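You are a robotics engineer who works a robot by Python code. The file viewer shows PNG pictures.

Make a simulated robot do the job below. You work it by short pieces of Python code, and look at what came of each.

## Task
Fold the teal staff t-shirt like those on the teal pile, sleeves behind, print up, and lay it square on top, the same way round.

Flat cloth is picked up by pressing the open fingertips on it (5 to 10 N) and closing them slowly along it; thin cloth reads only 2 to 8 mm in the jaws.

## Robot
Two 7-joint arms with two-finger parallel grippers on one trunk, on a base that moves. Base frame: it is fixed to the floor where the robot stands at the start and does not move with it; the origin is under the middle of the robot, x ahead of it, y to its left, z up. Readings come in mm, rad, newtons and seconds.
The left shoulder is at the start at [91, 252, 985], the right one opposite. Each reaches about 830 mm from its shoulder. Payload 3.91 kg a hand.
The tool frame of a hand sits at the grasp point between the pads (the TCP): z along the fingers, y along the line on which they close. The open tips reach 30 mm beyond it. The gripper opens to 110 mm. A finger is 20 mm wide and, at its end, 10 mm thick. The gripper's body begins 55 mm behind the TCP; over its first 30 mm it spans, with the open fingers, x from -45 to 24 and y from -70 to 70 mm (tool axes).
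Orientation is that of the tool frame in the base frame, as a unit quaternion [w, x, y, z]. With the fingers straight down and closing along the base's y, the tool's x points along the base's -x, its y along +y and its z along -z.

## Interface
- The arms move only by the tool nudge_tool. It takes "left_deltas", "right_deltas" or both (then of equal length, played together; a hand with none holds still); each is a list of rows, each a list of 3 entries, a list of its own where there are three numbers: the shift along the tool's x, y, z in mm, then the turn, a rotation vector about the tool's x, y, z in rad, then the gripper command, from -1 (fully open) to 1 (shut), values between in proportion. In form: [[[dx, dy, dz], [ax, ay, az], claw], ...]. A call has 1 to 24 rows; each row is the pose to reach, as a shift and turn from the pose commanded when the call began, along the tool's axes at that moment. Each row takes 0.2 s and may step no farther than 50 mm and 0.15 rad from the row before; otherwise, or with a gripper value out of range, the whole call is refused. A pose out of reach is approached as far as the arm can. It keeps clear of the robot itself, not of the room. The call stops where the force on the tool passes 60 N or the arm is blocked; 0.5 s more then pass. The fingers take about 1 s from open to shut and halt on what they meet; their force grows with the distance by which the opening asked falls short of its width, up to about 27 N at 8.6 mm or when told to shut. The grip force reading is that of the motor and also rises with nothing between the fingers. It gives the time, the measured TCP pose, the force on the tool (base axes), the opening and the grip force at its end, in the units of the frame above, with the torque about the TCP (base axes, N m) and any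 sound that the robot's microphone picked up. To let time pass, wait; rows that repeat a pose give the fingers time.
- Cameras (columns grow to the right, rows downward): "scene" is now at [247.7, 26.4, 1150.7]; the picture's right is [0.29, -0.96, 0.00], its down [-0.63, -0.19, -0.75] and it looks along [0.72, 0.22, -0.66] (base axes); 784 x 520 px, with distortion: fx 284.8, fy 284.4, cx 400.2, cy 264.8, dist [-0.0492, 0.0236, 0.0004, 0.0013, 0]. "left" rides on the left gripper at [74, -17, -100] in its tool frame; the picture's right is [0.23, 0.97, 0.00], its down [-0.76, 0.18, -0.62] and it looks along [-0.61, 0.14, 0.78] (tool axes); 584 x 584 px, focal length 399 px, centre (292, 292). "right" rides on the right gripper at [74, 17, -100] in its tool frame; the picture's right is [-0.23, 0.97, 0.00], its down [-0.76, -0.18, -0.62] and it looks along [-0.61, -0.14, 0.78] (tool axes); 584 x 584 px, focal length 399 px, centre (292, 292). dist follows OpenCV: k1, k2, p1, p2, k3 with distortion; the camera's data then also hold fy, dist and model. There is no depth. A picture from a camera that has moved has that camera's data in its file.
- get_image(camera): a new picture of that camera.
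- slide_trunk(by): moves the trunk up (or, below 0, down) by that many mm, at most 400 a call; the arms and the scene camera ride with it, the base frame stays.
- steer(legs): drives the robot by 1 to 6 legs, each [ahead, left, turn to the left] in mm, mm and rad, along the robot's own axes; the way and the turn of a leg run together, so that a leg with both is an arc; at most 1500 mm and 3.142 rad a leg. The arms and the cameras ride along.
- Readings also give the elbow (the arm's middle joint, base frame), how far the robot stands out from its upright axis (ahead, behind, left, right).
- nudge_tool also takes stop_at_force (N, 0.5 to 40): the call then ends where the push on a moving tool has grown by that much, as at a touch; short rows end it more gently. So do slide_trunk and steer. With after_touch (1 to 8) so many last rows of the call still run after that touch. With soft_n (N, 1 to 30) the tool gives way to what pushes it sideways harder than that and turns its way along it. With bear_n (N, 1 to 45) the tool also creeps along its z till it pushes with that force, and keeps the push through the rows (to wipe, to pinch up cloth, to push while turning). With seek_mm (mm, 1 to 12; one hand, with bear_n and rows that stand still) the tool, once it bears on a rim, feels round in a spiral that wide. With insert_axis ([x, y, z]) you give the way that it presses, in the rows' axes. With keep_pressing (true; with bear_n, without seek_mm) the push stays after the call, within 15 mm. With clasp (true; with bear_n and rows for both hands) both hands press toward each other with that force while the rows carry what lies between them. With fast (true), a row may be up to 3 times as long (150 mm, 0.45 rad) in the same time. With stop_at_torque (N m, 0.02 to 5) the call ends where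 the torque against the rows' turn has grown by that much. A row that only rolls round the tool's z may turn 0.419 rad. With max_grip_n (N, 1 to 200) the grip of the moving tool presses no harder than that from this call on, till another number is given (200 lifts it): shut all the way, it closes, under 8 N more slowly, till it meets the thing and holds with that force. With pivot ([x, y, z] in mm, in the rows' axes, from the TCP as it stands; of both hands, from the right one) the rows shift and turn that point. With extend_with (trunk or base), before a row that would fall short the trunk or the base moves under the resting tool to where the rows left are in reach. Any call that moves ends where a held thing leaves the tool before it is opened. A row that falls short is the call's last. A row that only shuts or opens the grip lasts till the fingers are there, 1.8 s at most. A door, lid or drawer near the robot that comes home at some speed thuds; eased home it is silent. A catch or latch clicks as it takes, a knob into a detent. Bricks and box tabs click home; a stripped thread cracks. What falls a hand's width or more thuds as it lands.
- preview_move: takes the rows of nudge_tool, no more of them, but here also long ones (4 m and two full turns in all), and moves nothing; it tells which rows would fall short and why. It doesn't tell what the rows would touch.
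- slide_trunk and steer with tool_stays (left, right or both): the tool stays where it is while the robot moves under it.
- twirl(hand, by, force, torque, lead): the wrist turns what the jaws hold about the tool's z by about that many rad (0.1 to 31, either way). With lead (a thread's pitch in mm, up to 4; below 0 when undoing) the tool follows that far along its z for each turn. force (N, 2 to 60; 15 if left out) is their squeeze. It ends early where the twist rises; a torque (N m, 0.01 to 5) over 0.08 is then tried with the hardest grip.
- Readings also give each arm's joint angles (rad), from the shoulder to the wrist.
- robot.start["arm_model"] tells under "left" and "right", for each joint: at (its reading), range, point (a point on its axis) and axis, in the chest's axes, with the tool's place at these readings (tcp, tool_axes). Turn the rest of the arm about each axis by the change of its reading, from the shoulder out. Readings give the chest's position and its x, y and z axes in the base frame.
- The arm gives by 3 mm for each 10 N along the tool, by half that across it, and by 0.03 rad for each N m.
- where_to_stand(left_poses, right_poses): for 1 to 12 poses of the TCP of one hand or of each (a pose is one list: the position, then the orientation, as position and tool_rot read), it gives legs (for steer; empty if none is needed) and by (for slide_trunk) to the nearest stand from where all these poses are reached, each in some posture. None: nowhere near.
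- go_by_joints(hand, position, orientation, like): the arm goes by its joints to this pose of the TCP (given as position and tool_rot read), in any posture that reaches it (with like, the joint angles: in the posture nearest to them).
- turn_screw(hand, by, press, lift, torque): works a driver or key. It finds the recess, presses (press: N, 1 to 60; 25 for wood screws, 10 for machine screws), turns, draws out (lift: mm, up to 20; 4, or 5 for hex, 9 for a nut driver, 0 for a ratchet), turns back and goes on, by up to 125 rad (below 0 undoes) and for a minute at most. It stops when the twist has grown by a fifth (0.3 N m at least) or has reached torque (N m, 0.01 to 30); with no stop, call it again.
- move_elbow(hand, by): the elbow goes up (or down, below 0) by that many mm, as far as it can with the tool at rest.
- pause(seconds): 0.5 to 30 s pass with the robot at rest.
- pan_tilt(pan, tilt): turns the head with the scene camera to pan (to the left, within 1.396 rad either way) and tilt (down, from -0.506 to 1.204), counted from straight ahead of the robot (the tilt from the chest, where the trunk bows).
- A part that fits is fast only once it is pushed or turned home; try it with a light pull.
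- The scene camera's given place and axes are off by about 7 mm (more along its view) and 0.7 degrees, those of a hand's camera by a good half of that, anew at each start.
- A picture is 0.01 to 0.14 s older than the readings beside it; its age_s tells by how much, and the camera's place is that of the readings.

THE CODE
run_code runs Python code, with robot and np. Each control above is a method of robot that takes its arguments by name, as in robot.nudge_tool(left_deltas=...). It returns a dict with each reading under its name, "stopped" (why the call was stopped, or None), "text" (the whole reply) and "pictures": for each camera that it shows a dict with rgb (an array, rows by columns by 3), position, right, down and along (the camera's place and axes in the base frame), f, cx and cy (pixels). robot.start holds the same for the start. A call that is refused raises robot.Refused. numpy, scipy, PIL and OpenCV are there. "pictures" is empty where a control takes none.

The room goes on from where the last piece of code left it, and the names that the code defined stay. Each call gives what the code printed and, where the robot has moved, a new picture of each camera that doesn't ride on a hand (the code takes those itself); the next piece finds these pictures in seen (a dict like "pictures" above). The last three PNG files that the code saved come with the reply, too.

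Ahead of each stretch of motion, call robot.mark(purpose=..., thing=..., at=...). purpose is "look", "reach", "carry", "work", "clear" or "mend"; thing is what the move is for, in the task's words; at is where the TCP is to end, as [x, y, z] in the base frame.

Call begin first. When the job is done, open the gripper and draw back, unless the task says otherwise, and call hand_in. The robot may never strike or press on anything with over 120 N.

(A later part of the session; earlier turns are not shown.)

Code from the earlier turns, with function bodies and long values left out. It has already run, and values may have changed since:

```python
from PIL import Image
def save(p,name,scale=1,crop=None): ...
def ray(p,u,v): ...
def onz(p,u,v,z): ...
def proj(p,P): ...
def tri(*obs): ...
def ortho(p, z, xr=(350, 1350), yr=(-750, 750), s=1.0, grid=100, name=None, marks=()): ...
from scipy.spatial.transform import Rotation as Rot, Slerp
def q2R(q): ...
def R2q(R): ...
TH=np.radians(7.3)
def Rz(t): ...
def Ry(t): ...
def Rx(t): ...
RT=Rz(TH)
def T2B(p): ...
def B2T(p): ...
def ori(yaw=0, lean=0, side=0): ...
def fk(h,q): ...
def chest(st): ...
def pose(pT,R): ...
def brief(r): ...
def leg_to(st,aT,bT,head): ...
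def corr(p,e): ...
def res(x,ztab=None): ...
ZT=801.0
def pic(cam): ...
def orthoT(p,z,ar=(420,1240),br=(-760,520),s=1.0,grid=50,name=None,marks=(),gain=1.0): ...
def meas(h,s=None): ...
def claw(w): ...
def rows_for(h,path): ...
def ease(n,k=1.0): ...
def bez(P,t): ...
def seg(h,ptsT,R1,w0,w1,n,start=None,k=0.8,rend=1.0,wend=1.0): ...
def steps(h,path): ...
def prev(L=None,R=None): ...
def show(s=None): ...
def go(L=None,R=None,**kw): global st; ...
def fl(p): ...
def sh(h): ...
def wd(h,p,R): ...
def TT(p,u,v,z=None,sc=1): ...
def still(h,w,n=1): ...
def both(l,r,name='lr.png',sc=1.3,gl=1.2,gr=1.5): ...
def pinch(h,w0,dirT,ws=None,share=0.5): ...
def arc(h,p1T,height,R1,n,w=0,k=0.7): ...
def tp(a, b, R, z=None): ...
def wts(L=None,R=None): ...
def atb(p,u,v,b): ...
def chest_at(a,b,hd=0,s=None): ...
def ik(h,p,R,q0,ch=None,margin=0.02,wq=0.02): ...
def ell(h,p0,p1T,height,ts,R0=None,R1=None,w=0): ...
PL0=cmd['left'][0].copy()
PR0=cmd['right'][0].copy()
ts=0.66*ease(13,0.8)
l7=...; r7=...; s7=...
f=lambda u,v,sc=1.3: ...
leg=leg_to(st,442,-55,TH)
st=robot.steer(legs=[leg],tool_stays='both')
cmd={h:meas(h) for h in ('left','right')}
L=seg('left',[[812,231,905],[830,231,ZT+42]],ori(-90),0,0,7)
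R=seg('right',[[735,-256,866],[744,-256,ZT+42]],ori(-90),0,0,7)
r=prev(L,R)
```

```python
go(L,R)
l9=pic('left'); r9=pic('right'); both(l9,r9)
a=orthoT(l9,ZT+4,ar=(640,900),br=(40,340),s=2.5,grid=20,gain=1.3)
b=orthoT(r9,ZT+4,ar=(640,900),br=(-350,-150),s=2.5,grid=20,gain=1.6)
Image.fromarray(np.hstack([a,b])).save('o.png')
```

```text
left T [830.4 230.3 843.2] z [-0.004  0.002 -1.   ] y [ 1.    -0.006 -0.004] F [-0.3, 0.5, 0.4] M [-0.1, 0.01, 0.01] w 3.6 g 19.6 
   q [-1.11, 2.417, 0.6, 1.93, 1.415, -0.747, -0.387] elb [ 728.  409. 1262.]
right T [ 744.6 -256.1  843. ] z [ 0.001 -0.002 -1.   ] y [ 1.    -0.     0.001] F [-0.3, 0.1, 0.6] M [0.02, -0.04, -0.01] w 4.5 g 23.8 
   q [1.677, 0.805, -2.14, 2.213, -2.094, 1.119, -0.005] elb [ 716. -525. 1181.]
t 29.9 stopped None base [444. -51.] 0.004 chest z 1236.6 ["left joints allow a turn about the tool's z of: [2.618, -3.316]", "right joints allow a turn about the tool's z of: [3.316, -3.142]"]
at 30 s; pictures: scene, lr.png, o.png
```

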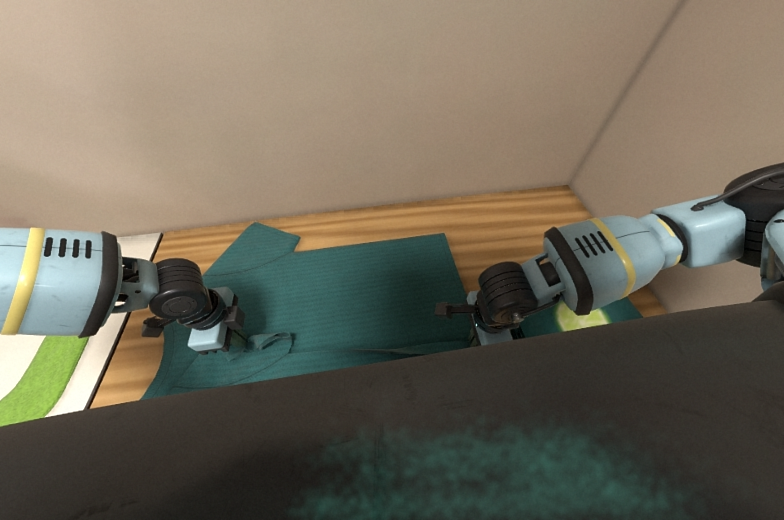

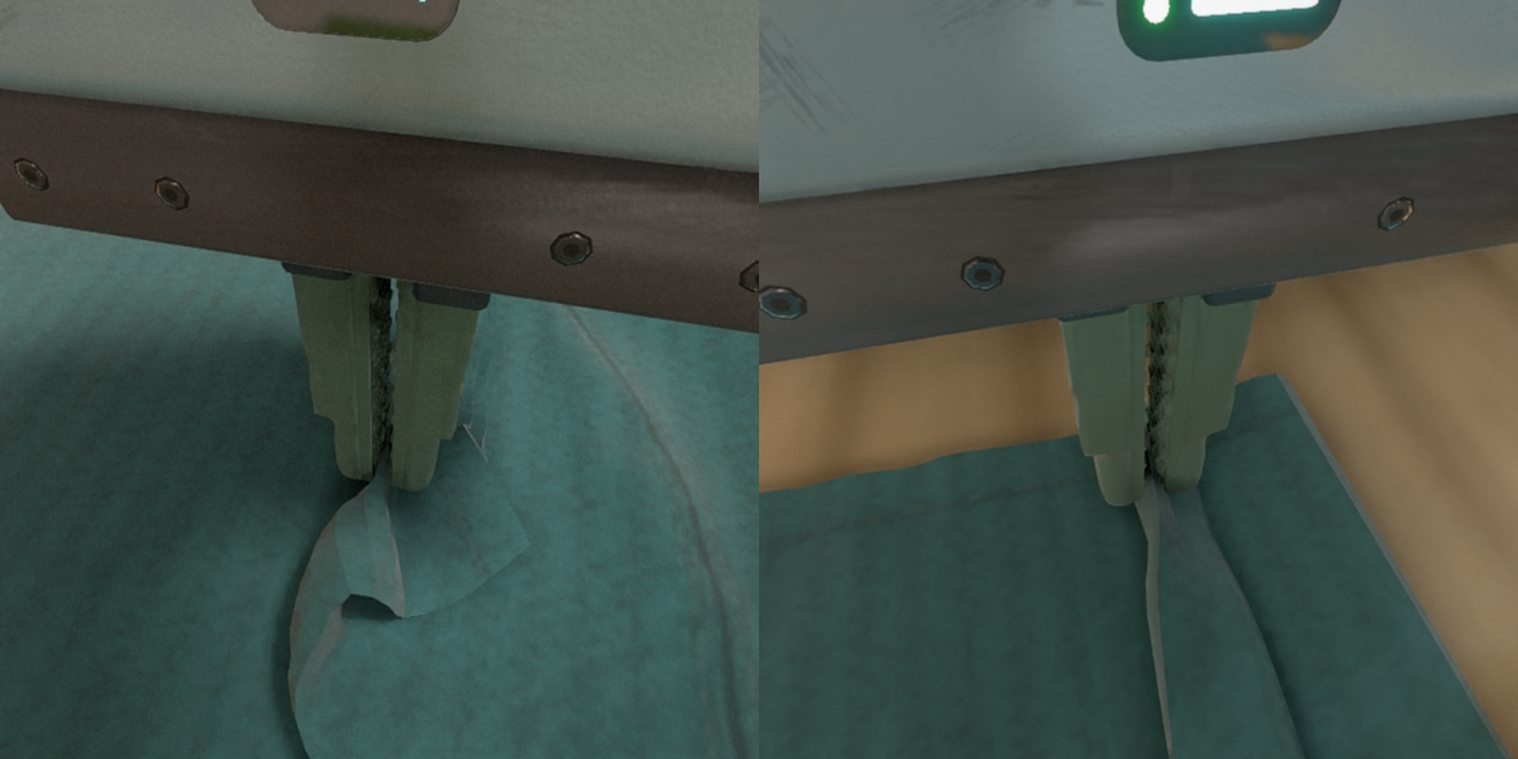

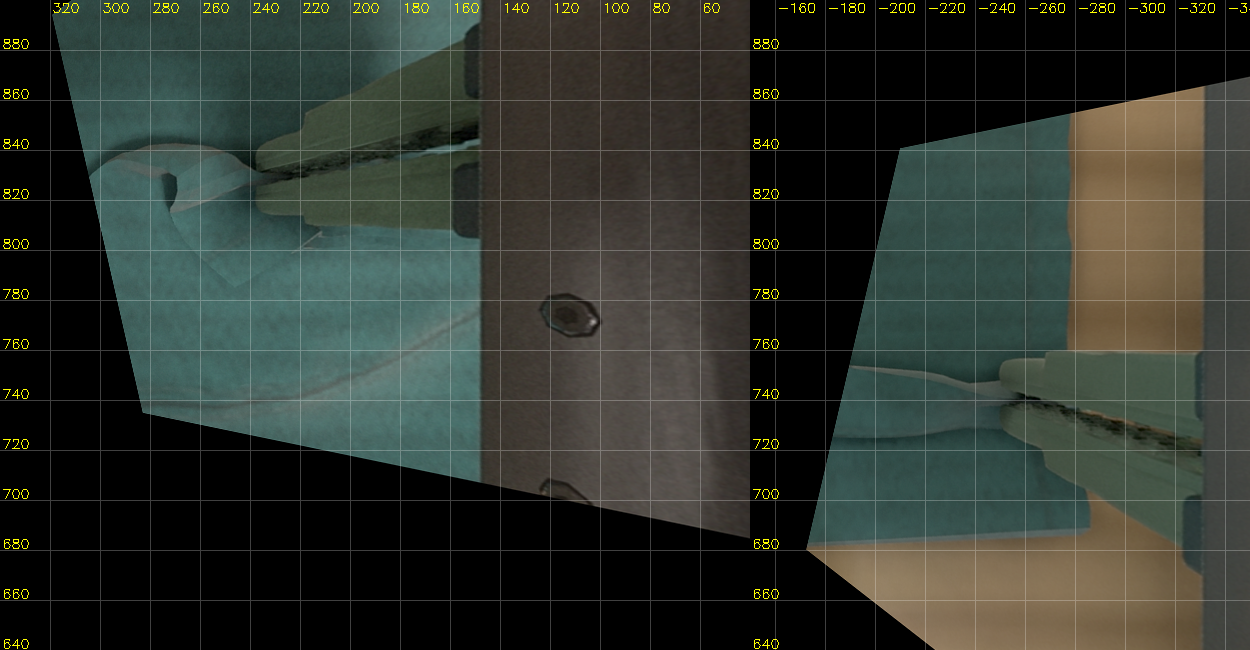

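```python
robot.mark(purpose='clear',thing='near side of the teal t-shirt',at=fl([846,231,ZT+44]))
def release(h,w1,dirT,n=4,up=0,share=0.5):
    p0,R0=cmd[h]; d=T2B(dirT)
    return [(p0+d*share*(w1*t-4)+np.array([0,0,up*t]),R0,w1*t) for t in np.arange(1,n+1)/n]+[(p0+d*share*(w1-4)+np.array([0,0,up]),R0,w1)]
L=release('left',44,[1,0,0],up=2,share=0.35); R=release('right',44,[1,0,0],up=0,share=0.35)
go(L,R)
l9=pic('left'); r9=pic('right'); both(l9,r9)
```

```text
left T [844.4 231.1 844.4] z [-0.004  0.002 -1.   ] y [ 1.    -0.003 -0.004] F [-0.1, 0.5, -0.3] M [-0.07, -0.01, 0.0] w 44.4 g 0.0 
   q [-1.114, 2.431, 0.614, 1.883, 1.471, -0.749, -0.445] elb [ 731.  405. 1262.]
right T [ 758.4 -255.9  842.8] z [ 0.001 -0.002 -1.   ] y [ 1.    -0.001  0.001] F [-0.2, -0.2, 0.1] M [0.03, -0.02, 0.01] w 43.8 g 0.1 
   q [1.684, 0.794, -2.128, 2.171, -2.058, 1.11, -0.045] elb [ 718. -523. 1182.]
t 31.6 stopped None base [444. -51.] 0.004 chest z 1236.6 ["left joints allow a turn about the tool's z of: [2.618, -3.316]", "right joints allow a turn about the tool's z of: [3.316, -3.142]"]
at 32 s; pictures: scene, lr.png
```

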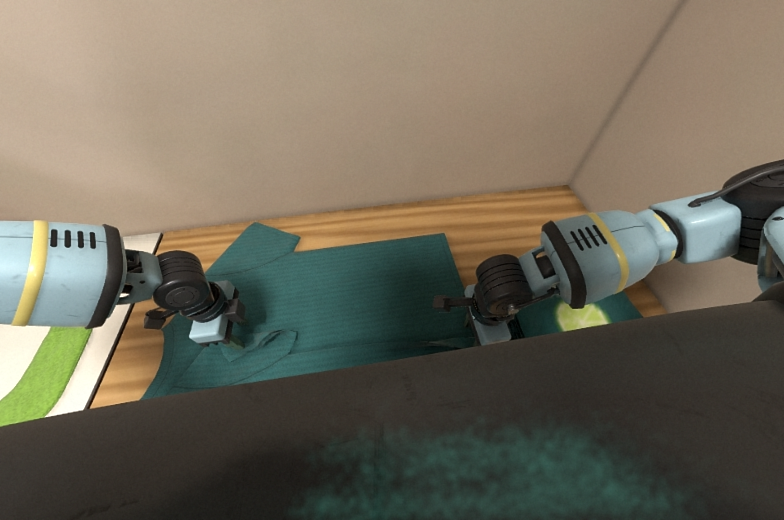

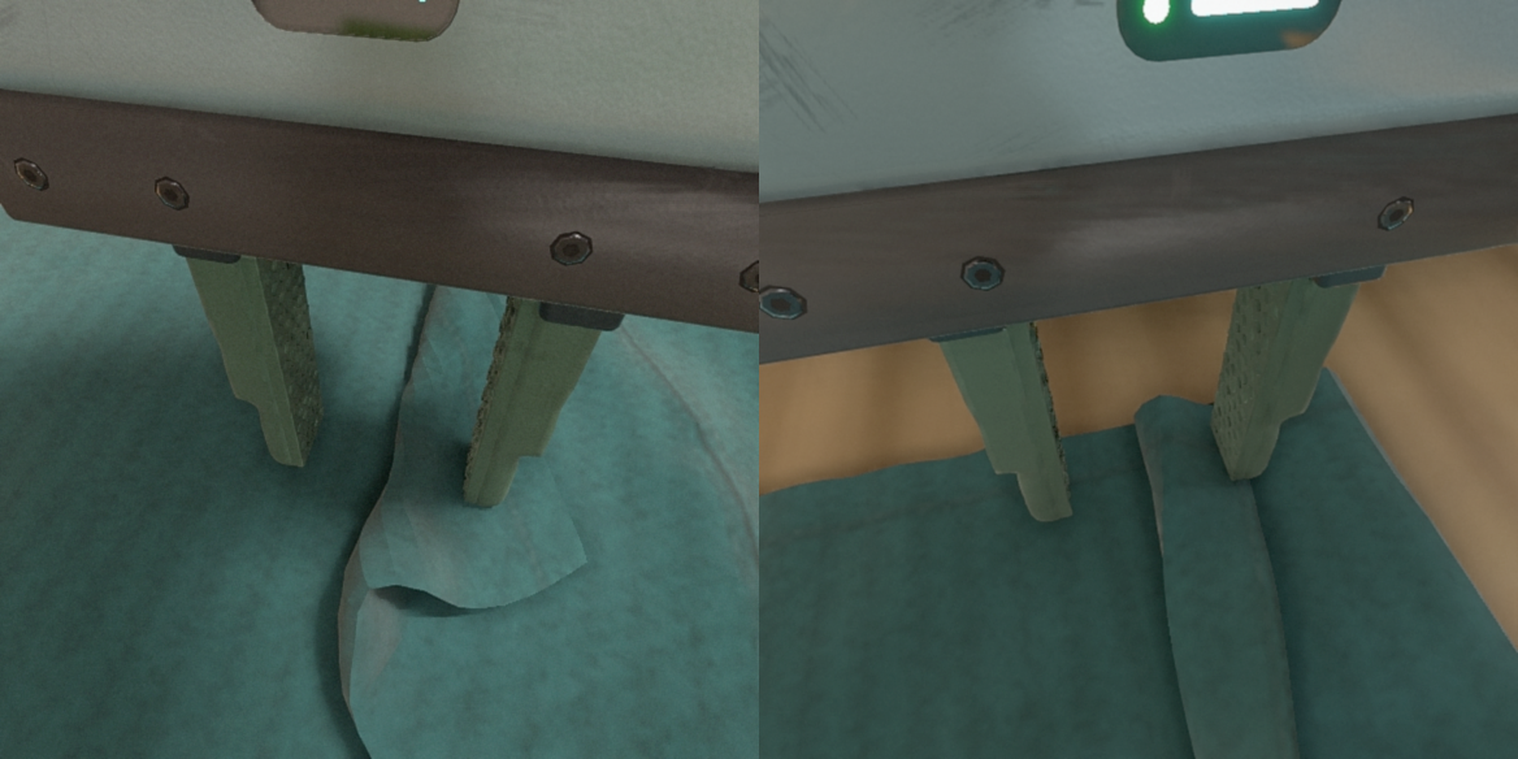

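```python
def tipface(Rm,a,b,z,off):
    # TCP (table frame) so that the tip point offset 'off' along tool y is at a,b,z
    Rt=RT.T@Rm; return np.array([a,b,z])-30*Rt[:,2]-off*Rt[:,1]
def path_tip(h,keys,w,off):
    return [(T2B(tipface(Rm,a,b,z,off)),Rm,w) for a,b,z,Rm in keys]
print((RT.T@ori(-90,0,10))[:,2],(RT.T@ori(-90,0,-10))[:,2])
keysL=[(a,236,z,ori(-90,0,s)) for a,z,s in zip([819,828,842,858,874,890,904,914,920],[811.5,810.5,810.5,810.5,810.5,810.5,812,820,835],[2,4,7,10,13,16,19,21,22])]
keysR=[(a,-256,z,ori(-90)) for a,z in zip([732,739,750,763,776,789,801,811,818],[810.5,809.5,809.5,809.5,809.5,809.5,811,820,835])]
L=path_tip('left',keysL,44,-27); R=path_tip('right',keysR,44,-27)
print([B2T(p).round() for p,_,_ in L])
r=prev(L,R)
```

```text
[ 0.1736  0.     -0.9848] [-0.1736 -0.     -0.9848]
[array([845., 236., 842.]), array([853., 236., 842.]), array([865., 236., 844.]), array([879., 236., 845.]), array([894., 236., 846.]), array([908., 236., 847.]), array([920., 236., 849.]), array([928., 236., 858.]), array([934., 236., 873.])]
L (np.float64(16.2), 0.052)
R (np.float64(16.6), 0.0)
every row is in reach
at 32 s; pictures: scene
```

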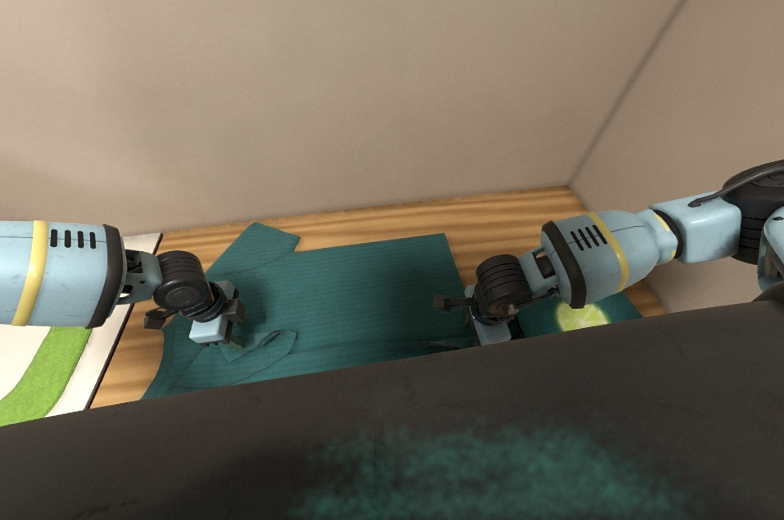

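```python
robot.mark(purpose='work',thing='smooth the folded near side of the teal t-shirt',at=[float(v) for v in L[-1][0]])
go(L,R)
l9=pic('left'); r9=pic('right'); both(l9,r9); s9=pic('scene'); save(s9,'s.png',3,crop=(120,200,520,420))
```

```text
left T [934.1 235.9 872.2] z [ 0.374 -0.004 -0.927] y [ 0.927 -0.003  0.374] F [0.5, 0.0, -0.3] M [0.0, 0.05, 0.01] w 44.4 g 0.1 
   q [-1.112, 2.402, 0.672, 1.841, 0.984, -0.674, -0.126] elb [ 726.  411. 1263.]
right T [ 844.7 -256.   864.4] z [ 0.001 -0.002 -1.   ] y [ 1.    -0.001  0.001] F [0.0, 0.1, -0.2] M [-0.01, 0.0, 0.01] w 43.8 g 0.1 
   q [1.77, 0.723, -2.073, 1.922, -1.812, 1.086, -0.298] elb [ 738. -504. 1204.]
t 33.8 stopped None base [444. -51.] 0.004 chest z 1236.6 ["left joints allow a turn about the tool's z of: [2.967, -3.142]", "right joints allow a turn about the tool's z of: [3.316, -2.618]"]
at 34 s; pictures: scene, lr.png, s.png
```

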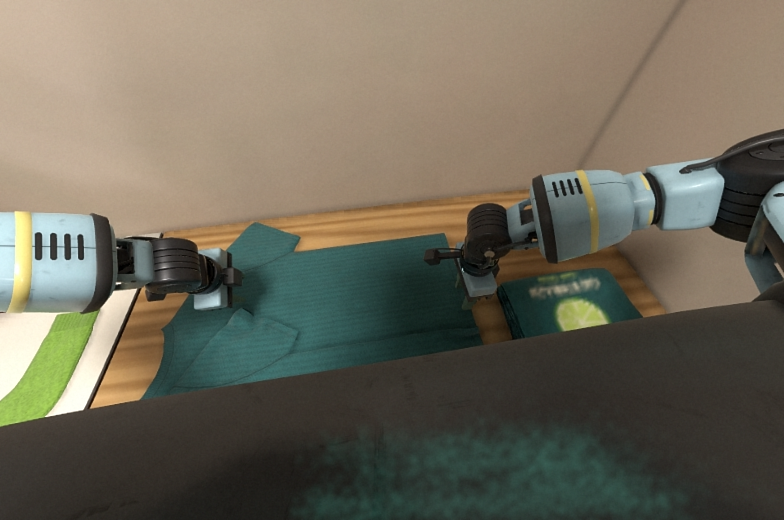

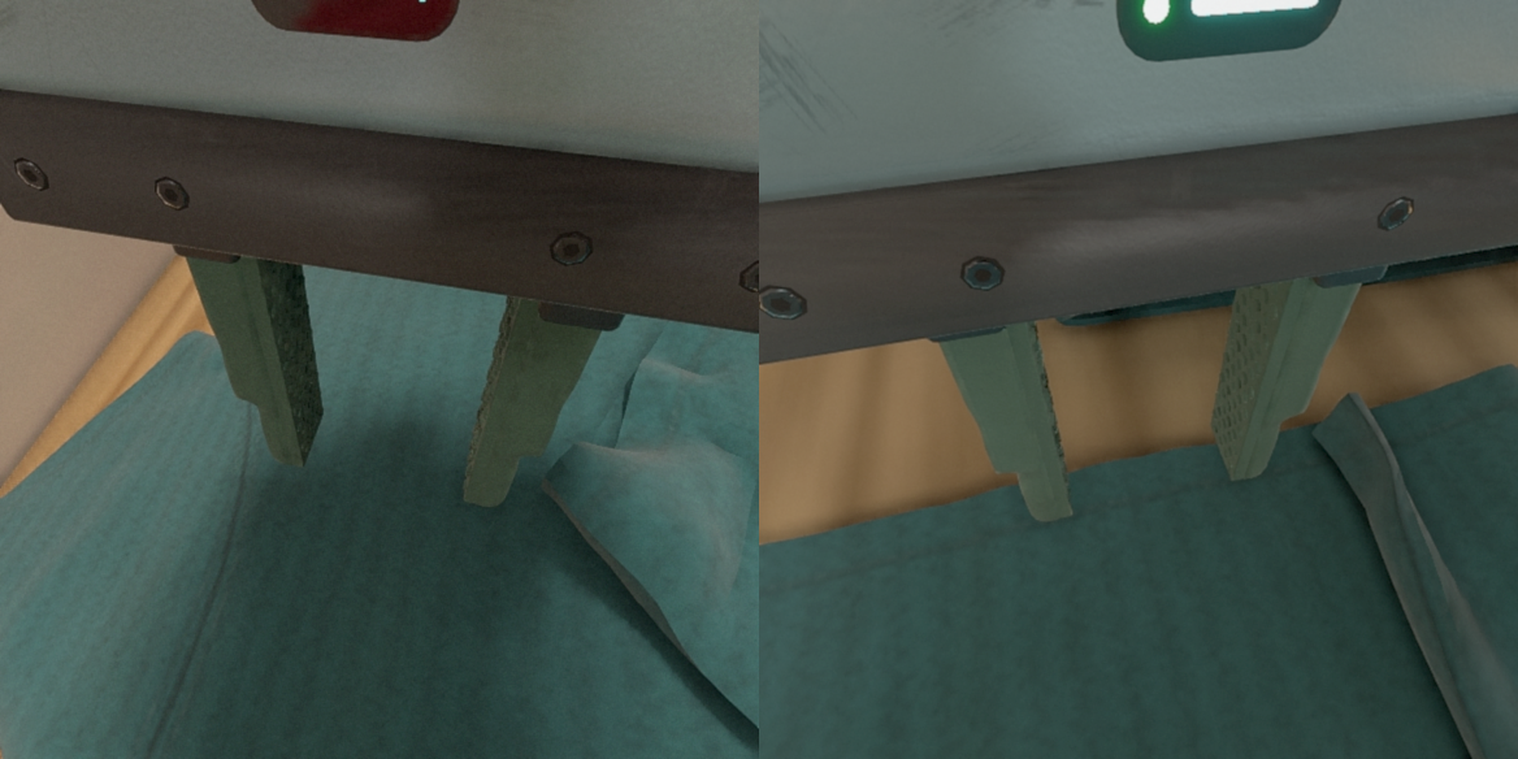

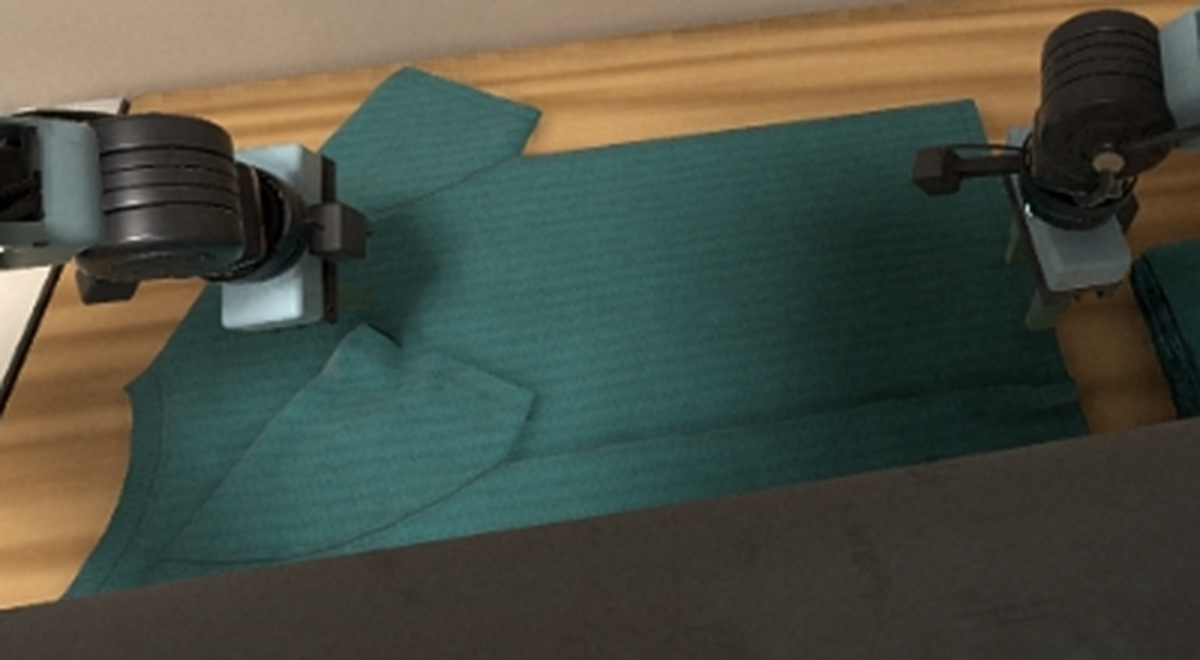

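```python
orthoT(s9,ZT+2,name='o.png',br=(-420,520),ar=(700,1240),s=1.6,gain=1.3);
g=lambda u,v,z=ZT+1:TT(s9,120+u/3,200+v/3,z=z)
print('tipF',g(407,66),'inF',g(542,110),'armpitF',g(524,155),'hemF',g(974,99),'collarF',g(124,388),'nearArmpit',g(505,462,ZT+4),'near flap edge',g(800,413,ZT+4),g(1070,380,ZT+4),'near tip',g(362,323,ZT+8))
for lean in (20,25,30,35):
    Rm=ori(0,lean); p=T2B(tp(1165,245,Rm))
    q,e,er,pts=ik('left',p,Rm,np.array([1.7,0.4,-1.5,1.0,-1.0,0.8,-1.0]))
    print(lean,q.round(2),round(e,1),round(er,3),pts[3].round(),round(wd('left',p,Rm)))
    q,e,er,pts=ik('left',p,Rm,np.array([1.7,0.4,1.5,1.0,1.0,0.8,1.0]))
    print(lean,q.round(2),round(e,1),round(er,3),pts[3].round(),round(wd('left',p,Rm)))
```

```text
tipF [1195.8  256.9  802. ] inF [1117.   123.6  802. ] armpitF [1065.7  137.3  802. ] hemF [1067.4 -274.   802. ] collarF [887.6 426.3 802. ] nearArmpit [786.5 136.  805. ] near flap edge [790.4 -73.6 805. ] [ 783.7 -274.4  805. ] near tip [911.9 251.6 809. ]
20 [ 1.48  0.21 -1.69  0.31 -1.57  0.81 -2.98] 13.2 0.051 [ 781.  241. 1118.] 662
20 [ 1.48 -0.02  1.74  0.19  1.55  0.82  2.92] 12.5 0.044 [ 782.  223. 1116.] 662
25 [ 1.47  0.22 -1.7   0.33 -1.57  0.74 -2.98] 4.4 0.016 [ 779.  245. 1115.] 648
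25 [ 1.47 -0.02  1.85  0.19  1.47  0.74  2.9 ] 3.3 0.011 [ 780.  223. 1112.] 648
30 [ 1.51  0.29 -1.91  0.5  -1.5   0.6  -2.83] 0.0 0.0 [ 777.  270. 1123.] 635
30 [ 1.54 -0.15  2.05  0.5   1.54  0.61  2.6 ] 0.0 0.0 [ 785.  179. 1127.] 635
35 [ 1.55  0.36 -2.05  0.67 -1.64  0.46 -2.57] 0.0 0.0 [ 774.  293. 1133.] 624
35 [ 1.6  -0.19  2.22  0.67  1.67  0.47  2.3 ] 0.0 0.0 [ 788.  162. 1141.] 624
at 34 s; pictures: o.png
```

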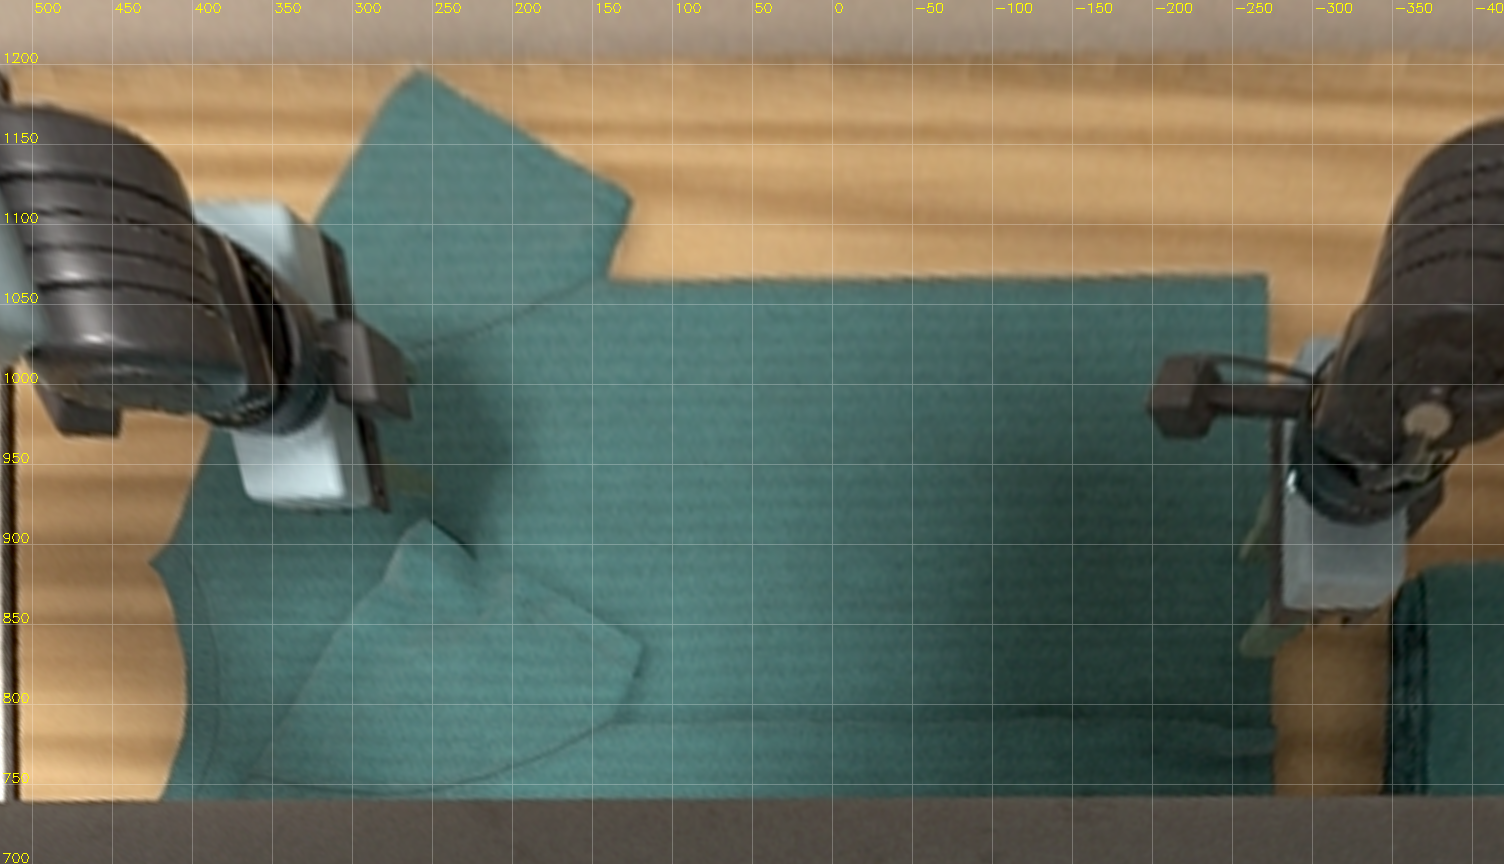

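```python
def world_pts(h,q,ch=None):
    c,C=ch or chest(st); p,R,pts=fk(h,q)
    return B2T(C@p+c),RT.T@C@R,np.array([B2T(C@v+c) for v in pts])
def dev(h,q0,q1):
    P=np.array([world_pts(h,q0+(q1-q0)*t)[0] for t in np.linspace(0,1,21)])
    a,b=P[0],P[-1]; d=b-a; L2=max(d@d,1e-6)
    s=np.clip((P-a)@d/L2,0,1); D=np.linalg.norm(P-a-s[:,None]*d,axis=1)
    return round(D.max()),round(min(a[2],b[2])-P[:,2].min()),P[:,0].max().round(),P[10].round()
qn=np.array(st['left_joint angles'])
for S in ((934,236,980),(880,330,1000),(820,400,1000),(780,450,1000),(800,500,1000)):
    qS,e,er,_=ik('left',T2B(S),ori(-60,0,10),qn)
    for E in ((1080,250,950),(950,300,980),(850,400,1000),(800,500,1000)):
        qE,e2,er2,_=ik('left',T2B(E),ori(0,25),np.array([1.8,0.9,-2.2,1.5,1.4,-0.8,0.5]))
        print(S,E,round(e),round(e2),qS.round(1),qE.round(1),dev('left',qS,qE))
```

```text
(934, 236, 980) (1080, 250, 950) 0 0 [-0.9  2.4  0.8  1.8  1.6 -1.  -0.1] [ 1.9  0.7 -2.1  1.3  1.4 -0.8  0.8] (369, 114, np.float64(1080.0), array([833., 561., 906.]))
(934, 236, 980) (950, 300, 980) 0 0 [-0.9  2.4  0.8  1.8  1.6 -1.  -0.1] [ 2.   1.1 -2.1  1.9  1.2 -1.   1. ] (282, 48, np.float64(950.0), array([820., 537., 992.]))
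(934, 236, 980) (850, 400, 1000) 0 0 [-0.9  2.4  0.8  1.8  1.6 -1.  -0.1] [ 2.   1.6 -2.   2.1  1.2 -1.   0.6] (187, 0, np.float64(938.0), array([ 796.,  561., 1079.]))
(934, 236, 980) (800, 500, 1000) 0 0 [-0.9  2.4  0.8  1.8  1.6 -1.  -0.1] [ 1.9  1.8 -1.9  2.   1.4 -1.   0.2] (158, 0, np.float64(941.0), array([ 797.,  587., 1132.]))
(880, 330, 1000) (1080, 250, 950) 0 0 [-0.7  2.1  0.7  2.   1.5 -1.1 -0.2] [ 1.9  0.7 -2.1  1.3  1.4 -0.8  0.8] (194, 111, np.float64(1080.0), array([855., 457., 871.]))
(880, 330, 1000) (950, 300, 980) 0 0 [-0.7  2.1  0.7  2.   1.5 -1.1 -0.2] [ 2.   1.1 -2.1  1.9  1.2 -1.   1. ] (157, 47, np.float64(950.0), array([834., 452., 956.]))
(880, 330, 1000) (850, 400, 1000) 0 0 [-0.7  2.1  0.7  2.   1.5 -1.1 -0.2] [ 2.   1.6 -2.   2.1  1.2 -1.   0.6] (109, 5, np.float64(880.0), array([ 806.,  494., 1031.]))
(880, 330, 1000) (800, 500, 1000) 0 0 [-0.7  2.1  0.7  2.   1.5 -1.1 -0.2] [ 1.9  1.8 -1.9  2.   1.4 -1.   0.2] (81, 0, np.float64(880.0), array([ 802.,  533., 1074.]))
(820, 400, 1000) (1080, 250, 950) 0 0 [-0.8  1.7  0.9  2.1  1.4 -1.3 -0.4] [ 1.9  0.7 -2.1  1.3  1.4 -0.8  0.8] (144, 111, np.float64(1080.0), array([866., 363., 851.]))
(820, 400, 1000) (950, 300, 980) 0 0 [-0.8  1.7  0.9  2.1  1.4 -1.3 -0.4] [ 2.   1.1 -2.1  1.9  1.2 -1.   1. ] (60, 48, np.float64(950.0), array([848., 373., 937.]))
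(820, 400, 1000) (850, 400, 1000) 0 0 [-0.8  1.7  0.9  2.1  1.4 -1.3 -0.4] [ 2.   1.6 -2.   2.1  1.2 -1.   0.6] (28, 2, np.float64(850.0), array([ 823.,  427., 1003.]))
(820, 400, 1000) (800, 500, 1000) 0 0 [-0.8  1.7  0.9  2.1  1.4 -1.3 -0.4] [ 1.9  1.8 -1.9  2.   1.4 -1.   0.2] (39, 0, np.float64(828.0), array([ 820.,  471., 1036.]))
(780, 450, 1000) (1080, 250, 950) 0 0 [-0.9  1.5  1.1  2.1  1.3 -1.4 -0.6] [ 1.9  0.7 -2.1  1.3  1.4 -0.8  0.8] (159, 115, np.float64(1080.0), array([866., 325., 841.]))
(780, 450, 1000) (950, 300, 980) 0 0 [-0.9  1.5  1.1  2.1  1.3 -1.4 -0.6] [ 2.   1.1 -2.1  1.9  1.2 -1.   1. ] (71, 51, np.float64(950.0), array([854., 338., 929.]))
(780, 450, 1000) (850, 400, 1000) 0 0 [-0.9  1.5  1.1  2.1  1.3 -1.4 -0.6] [ 2.   1.6 -2.   2.1  1.2 -1.   0.6] (18, 11, np.float64(850.0), array([833., 393., 992.]))
(780, 450, 1000) (800, 500, 1000) 0 0 [-0.9  1.5  1.1  2.1  1.3 -1.4 -0.6] [ 1.9  1.8 -1.9  2.   1.4 -1.   0.2] (57, 2, np.float64(831.0), array([ 831.,  439., 1021.]))
(800, 500, 1000) (1080, 250, 950) 0 0 [ 0.   2.1 -0.4  1.9  1.8 -0.7 -0.8] [ 1.9  0.7 -2.1  1.3  1.4 -0.8  0.8] (148, 117, np.float64(1080.0), array([853., 441., 843.]))
(800, 500, 1000) (950, 300, 980) 0 0 [ 0.   2.1 -0.4  1.9  1.8 -0.7 -0.8] [ 2.   1.1 -2.1  1.9  1.2 -1.   1. ] (90, 73, np.float64(950.0), array([810., 441., 912.]))
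(800, 500, 1000) (850, 400, 1000) 0 0 [ 0.   2.1 -0.4  1.9  1.8 -0.7 -0.8] [ 2.   1.6 -2.   2.1  1.2 -1.   0.6] (48, 32, np.float64(850.0), array([764., 498., 974.]))
(800, 500, 1000) (800, 500, 1000) 0 0 [ 0.   2.1 -0.4  1.9  1.8 -0.7 -0.8] [ 1.9  1.8 -1.9  2.   1.4 -1.   0.2] (77, 3, np.float64(800.0), array([ 748.,  554., 1014.]))
at 34 s; pictures: none, as the robot has not moved
```

```python
robot.mark(purpose='reach',thing='far sleeve and hem corner of the teal t-shirt',at=fl(tp(1160,241,ori(0,32))))
L=seg('left',[[925,260,980],[865,350,1015]],ori(-80,0,8),44,44,10)
R=seg('right',[[960,-256,905],[1039,-254,ZT+30+30]],ori(-90),44,40,10)
r=prev(L,R)
if 'short' not in r['text']:
    go(L,R)
    l10=pic('left'); r10=pic('right'); both(l10,r10)
    a=orthoT(l10,ZT+4,ar=(620,1120),br=(-100,450),s=1.6,grid=50,gain=1.3)
    b=orthoT(r10,ZT+1,ar=(920,1120),br=(-330,-180),s=4,grid=20,gain=1.6)
    Image.fromarray(np.hstack([a,b])).save('o.png')
    qS=np.array(st['left_joint angles'])
    for E in ((1000,280,990),(960,290,990),(920,320,1000)):
        qE,e2,er2,_=ik('left',T2B(E),ori(0,28),np.array([1.8,0.9,-2.2,1.5,1.4,-0.8,0.5]))
        print(E,round(e2),qE.round(2),dev('left',qS,qE))
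```

```text
L (np.float64(28.1), 0.043)
R (np.float64(28.6), 0.0)
every row is in reach
left T [ 865.9  349.8 1015.3] z [ 0.134  0.021 -0.991] y [0.976 0.171 0.135] F [0.3, 0.3, -0.6] M [-0.04, 0.04, 0.0] w 44.4 g 0.0 
   q [-0.559, 2.002, 0.539, 1.988, 1.616, -1.08, -0.693] elb [ 597.  496. 1319.]
right T [1039.  -253.9  861.1] z [-0.003  0.    -1.   ] y [ 1.     0.001 -0.003] F [0.0, 0.1, 0.1] M [-0.01, 0.0, 0.0] w 40.8 g 0.2 
   q [1.649, 0.349, -1.888, 0.937, -1.475, 1.176, -0.972] elb [ 788. -390. 1167.]
t 36.2 stopped None base [444. -51.] 0.004 chest z 1236.3 ["left joints allow a turn about the tool's z of: [2.269, -3.665]", "right joints allow a turn about the tool's z of: [4.014, -1.92]"]
(1000, 280, 990) 0 [ 2.01  0.96 -2.05  1.76  1.2  -0.91  0.97] (123, 66, np.float64(1000.0), array([857., 427., 940.]))
(960, 290, 990) 0 [ 2.02  1.08 -2.05  1.91  1.13 -0.95  1.01] (117, 49, np.float64(960.0), array([844., 428., 956.]))
(920, 320, 1000) 0 [ 2.05  1.25 -2.04  2.04  1.11 -0.99  0.95] (116, 35, np.float64(920.0), array([831., 439., 981.]))
at 36 s; pictures: scene, lr.png, o.png
```

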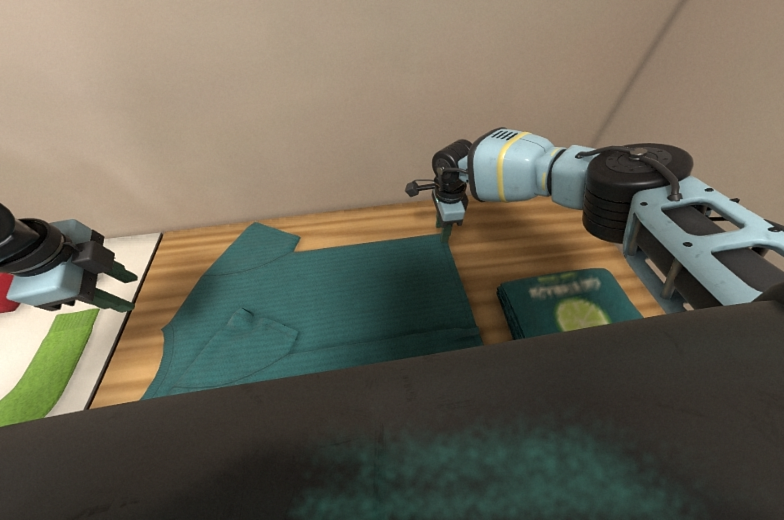

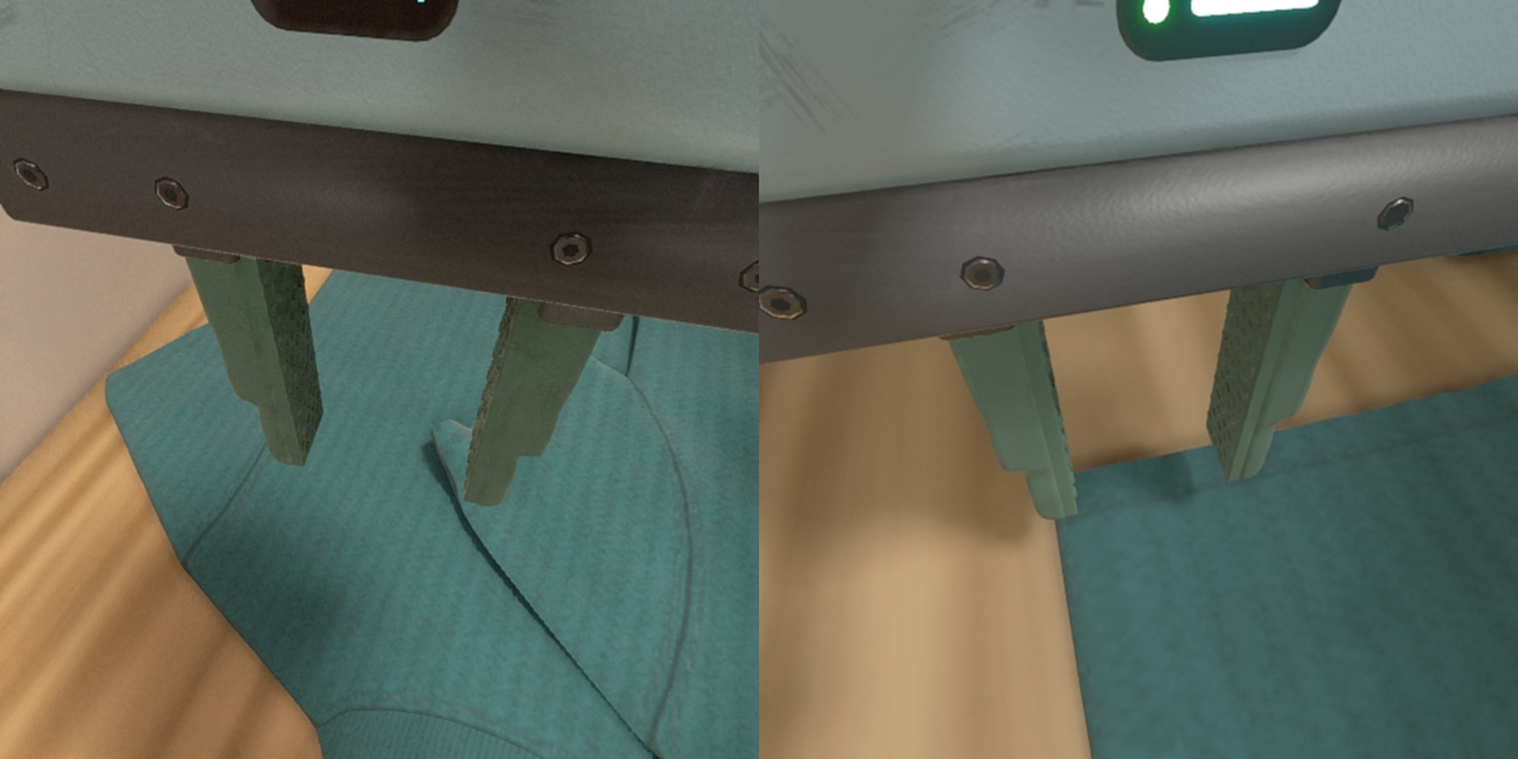

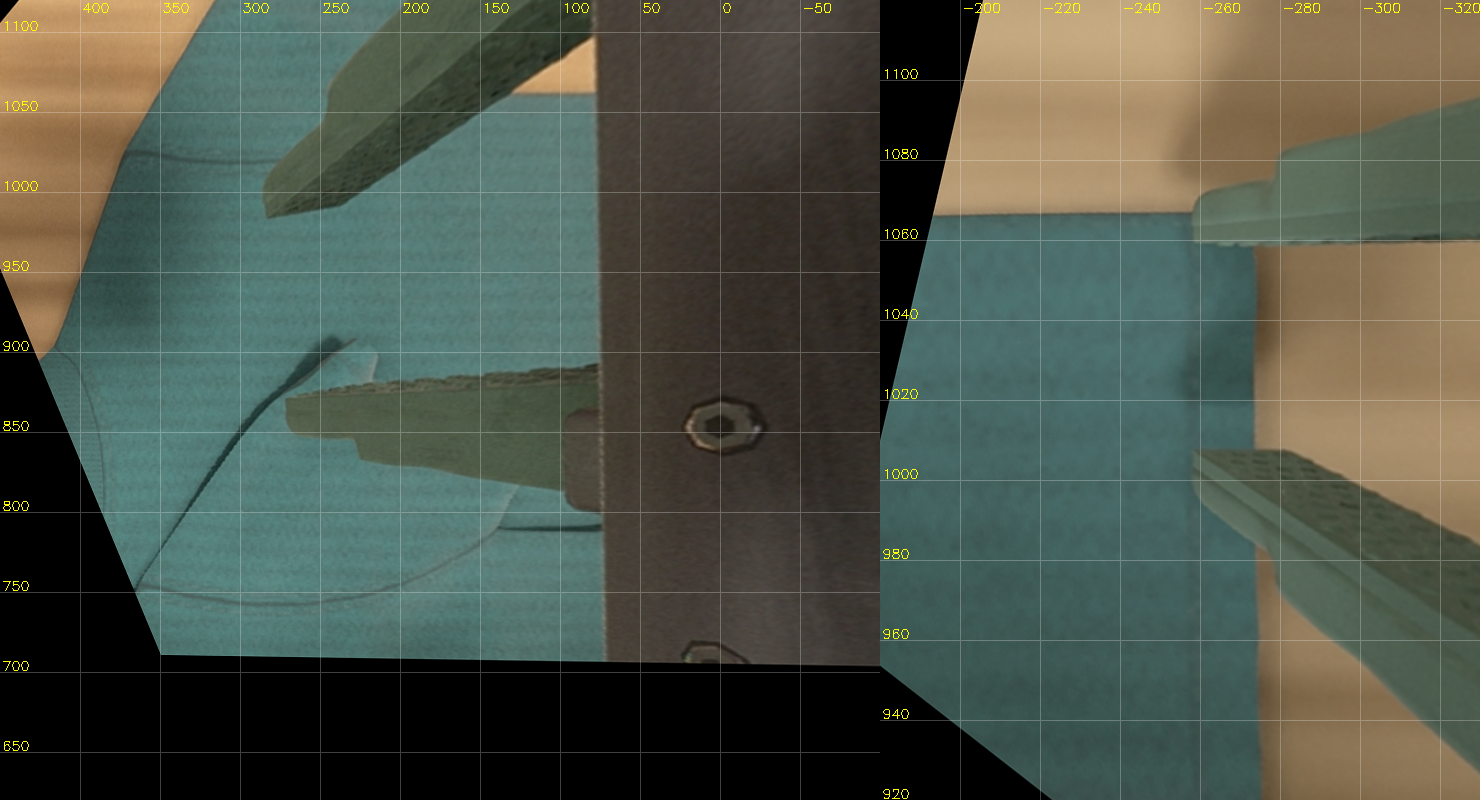

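```python
E=(945,305,1000)
qE,e2,er2,_=ik('left',T2B(E),ori(0,28),np.array([1.8,0.9,-2.2,1.5,1.4,-0.8,0.5])); print(qE,dev('left',qS,qE))
try:
    st=robot.go_by_joints(hand='left',position=fl(E),orientation=R2q(ori(0,28)),like=[float(v) for v in qE]); show()
    cmd['left']=meas('left')
    RL=ori(0,32)
    L=seg('left',[[1060,260,940],tp(1160,241,RL,ZT+5+25)],RL,44,44,10)
    r=prev(L)
    r=prev(L+[(T2B(tp(1160,241,RL,ZT)),RL,44)])
except robot.Refused as e: print('refused',e)
```

```text
[ 2.0454  1.1516 -2.0454  1.9654  1.1372 -0.9728  0.9722] (115, 45, np.float64(945.0), array([840., 433., 969.]))
left T [ 945.   304.7 1000.2] z [ 0.469  0.004 -0.883] y [-0.003  1.     0.003] F [1.0, 0.0, -0.7] M [0.01, 0.07, 0.01] w 44.4 g 0.0 
   q [1.97, 1.162, -1.953, 1.965, 1.124, -1.007, 0.96] elb [ 626.  495. 1244.]
right T [1038.9 -254.   861.4] z [ 0.  0. -1.] y [ 1. -0.  0.] F [0.1, 0.2, 0.2] M [-0.01, 0.02, 0.0] w 40.8 g 0.0 
   q [1.653, 0.349, -1.897, 0.939, -1.47, 1.171, -0.97] elb [ 788. -390. 1169.]
t 42.4 stopped None base [444. -51.] 0.004 chest z 1236.4 []
L (np.float64(36.8), 0.01)
every row is in reach
L (np.float64(36.8), 0.01)
every row is in reach
at 42 s; pictures: scene
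```

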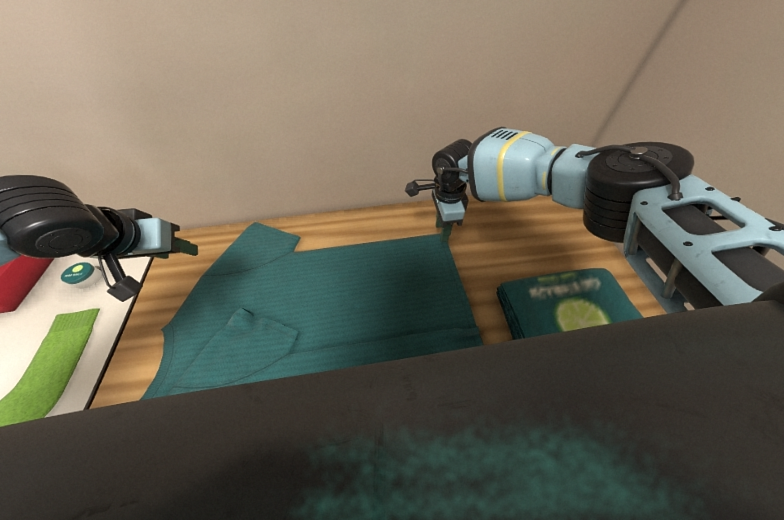

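```python
RL=ori(0,33)
L=seg('left',[[1060,260,940],tp(1150,241,RL,ZT+5.5+18)],RL,44,44,10)
go(L)
l11=pic('left'); save(l11['rgb'][::-1,::-1],'l.png',1.4)
orthoT(l11,ZT+1,ar=(1040,1240),br=(130,350),s=4,grid=20,gain=1.3,name='o.png',marks=[(1150,214),(1150,268),(1167,214),(1167,268)]);
```

```text
left T [1133.5  240.2  850.4] z [ 0.545 -0.005 -0.838] y [ 0.003  1.    -0.003] F [1.7, -0.3, -0.7] M [0.05, 0.13, 0.03] w 44.4 g 0.0 
   q [1.569, 0.468, -1.888, 0.878, 1.281, -0.599, 0.684] elb [ 767.  325. 1147.]
right T [1038.9 -253.8  861.5] z [ 0.  0. -1.] y [ 1. -0.  0.] F [-0.1, -0.1, 0.0] M [0.03, -0.01, 0.0] w 40.8 g 0.1 
   q [1.651, 0.347, -1.897, 0.935, -1.47, 1.171, -0.972] elb [ 788. -389. 1169.]
t 44.9 stopped None base [444. -51.] 0.004 chest z 1236.9 ["left joints allow a turn about the tool's z of: [3.665, -2.443]"]
at 45 s; pictures: scene, l.png, o.png
```

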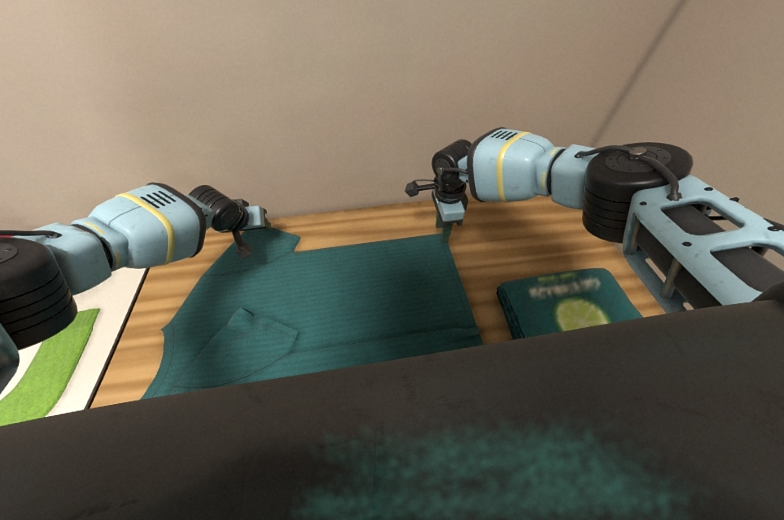

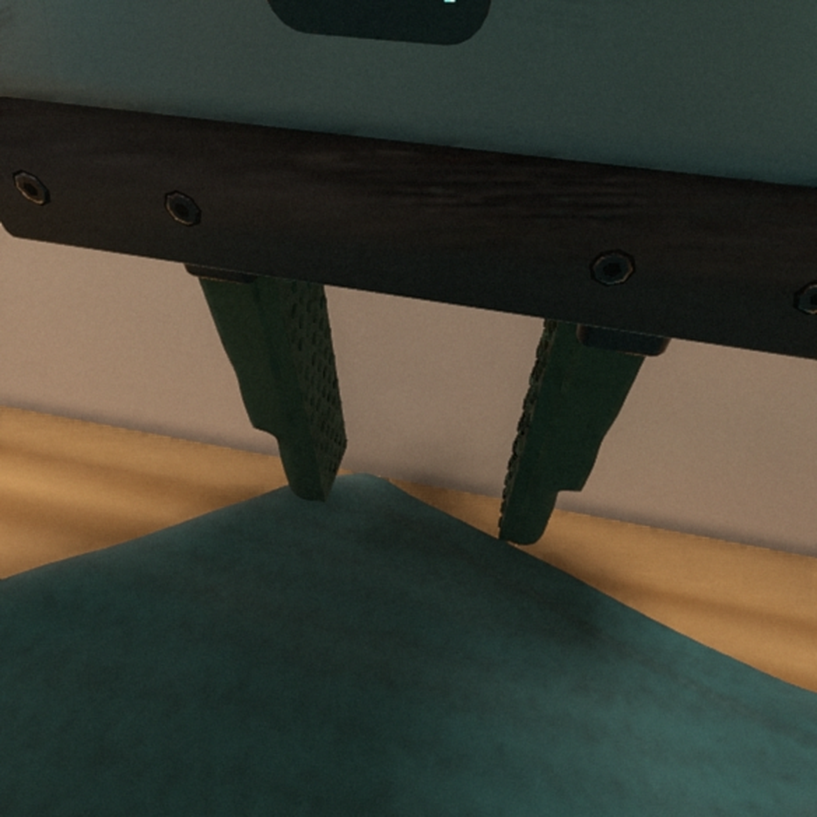

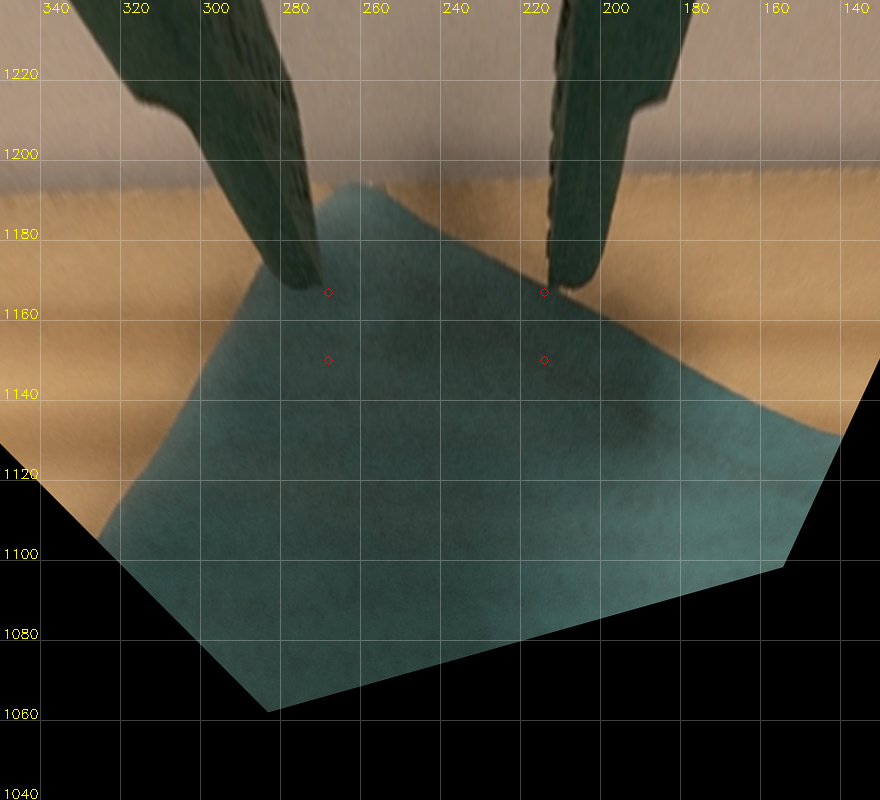

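```python
L=seg('left',[tp(1158,245,RL,ZT+5.5+3)],RL,44,44,3)
R=seg('right',[[1038,-254,ZT+30+3]],ori(-90),40,40,3)
go(L,R)
go(still('left',44,5),still('right',40,5),bear_n=7)
```

```text
left T [1141.7  244.3  834.9] z [ 0.544 -0.005 -0.839] y [ 0.005  1.    -0.003] F [1.8, -0.1, -0.8] M [0.01, 0.14, 0.02] w 44.4 g 0.1 
   q [1.518, 0.41, -1.85, 0.737, 1.354, -0.574, 0.559] elb [ 768.  308. 1131.]
right T [1038.4 -254.1  833.3] z [ 0.  0. -1.] y [ 1. -0.  0.] F [-0.1, -0.1, 0.2] M [0.02, -0.02, 0.01] w 40.8 g 0.0 
   q [1.595, 0.314, -1.897, 0.86, -1.475, 1.136, -1.005] elb [ 786. -378. 1151.]
t 46.0 stopped None base [444. -51.] 0.004 chest z 1236.9 ["left joints allow a turn about the tool's z of: [3.491, -2.443]", "right joints allow a turn about the tool's z of: [4.014, -1.92]"]
left T [1145.8  244.2  830.8] z [ 0.545 -0.005 -0.838] y [ 0.003  1.    -0.003] F [-1.7, 0.3, 9.1] M [0.01, 0.11, 0.02] w 44.4 g 0.1 
   q [1.496, 0.375, -1.826, 0.656, 1.395, -0.569, 0.487] elb [ 770.  295. 1124.]
right T [1037.6 -253.6  828.7] z [-0.003  0.    -1.   ] y [ 1.    -0.    -0.003] F [1.3, -0.6, 7.3] M [-0.03, 0.12, 0.02] w 40.5 g 0.0 
   q [1.581, 0.3, -1.894, 0.833, -1.473, 1.134, -1.021] elb [ 786. -374. 1146.]
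t 47.5 stopped None base [444. -51.] 0.004 chest z 1236.8 ["left joints allow a turn about the tool's z of: [3.491, -2.618]", "right joints allow a turn about the tool's z of: [4.014, -1.92]"]
at 48 s; pictures: scene
```

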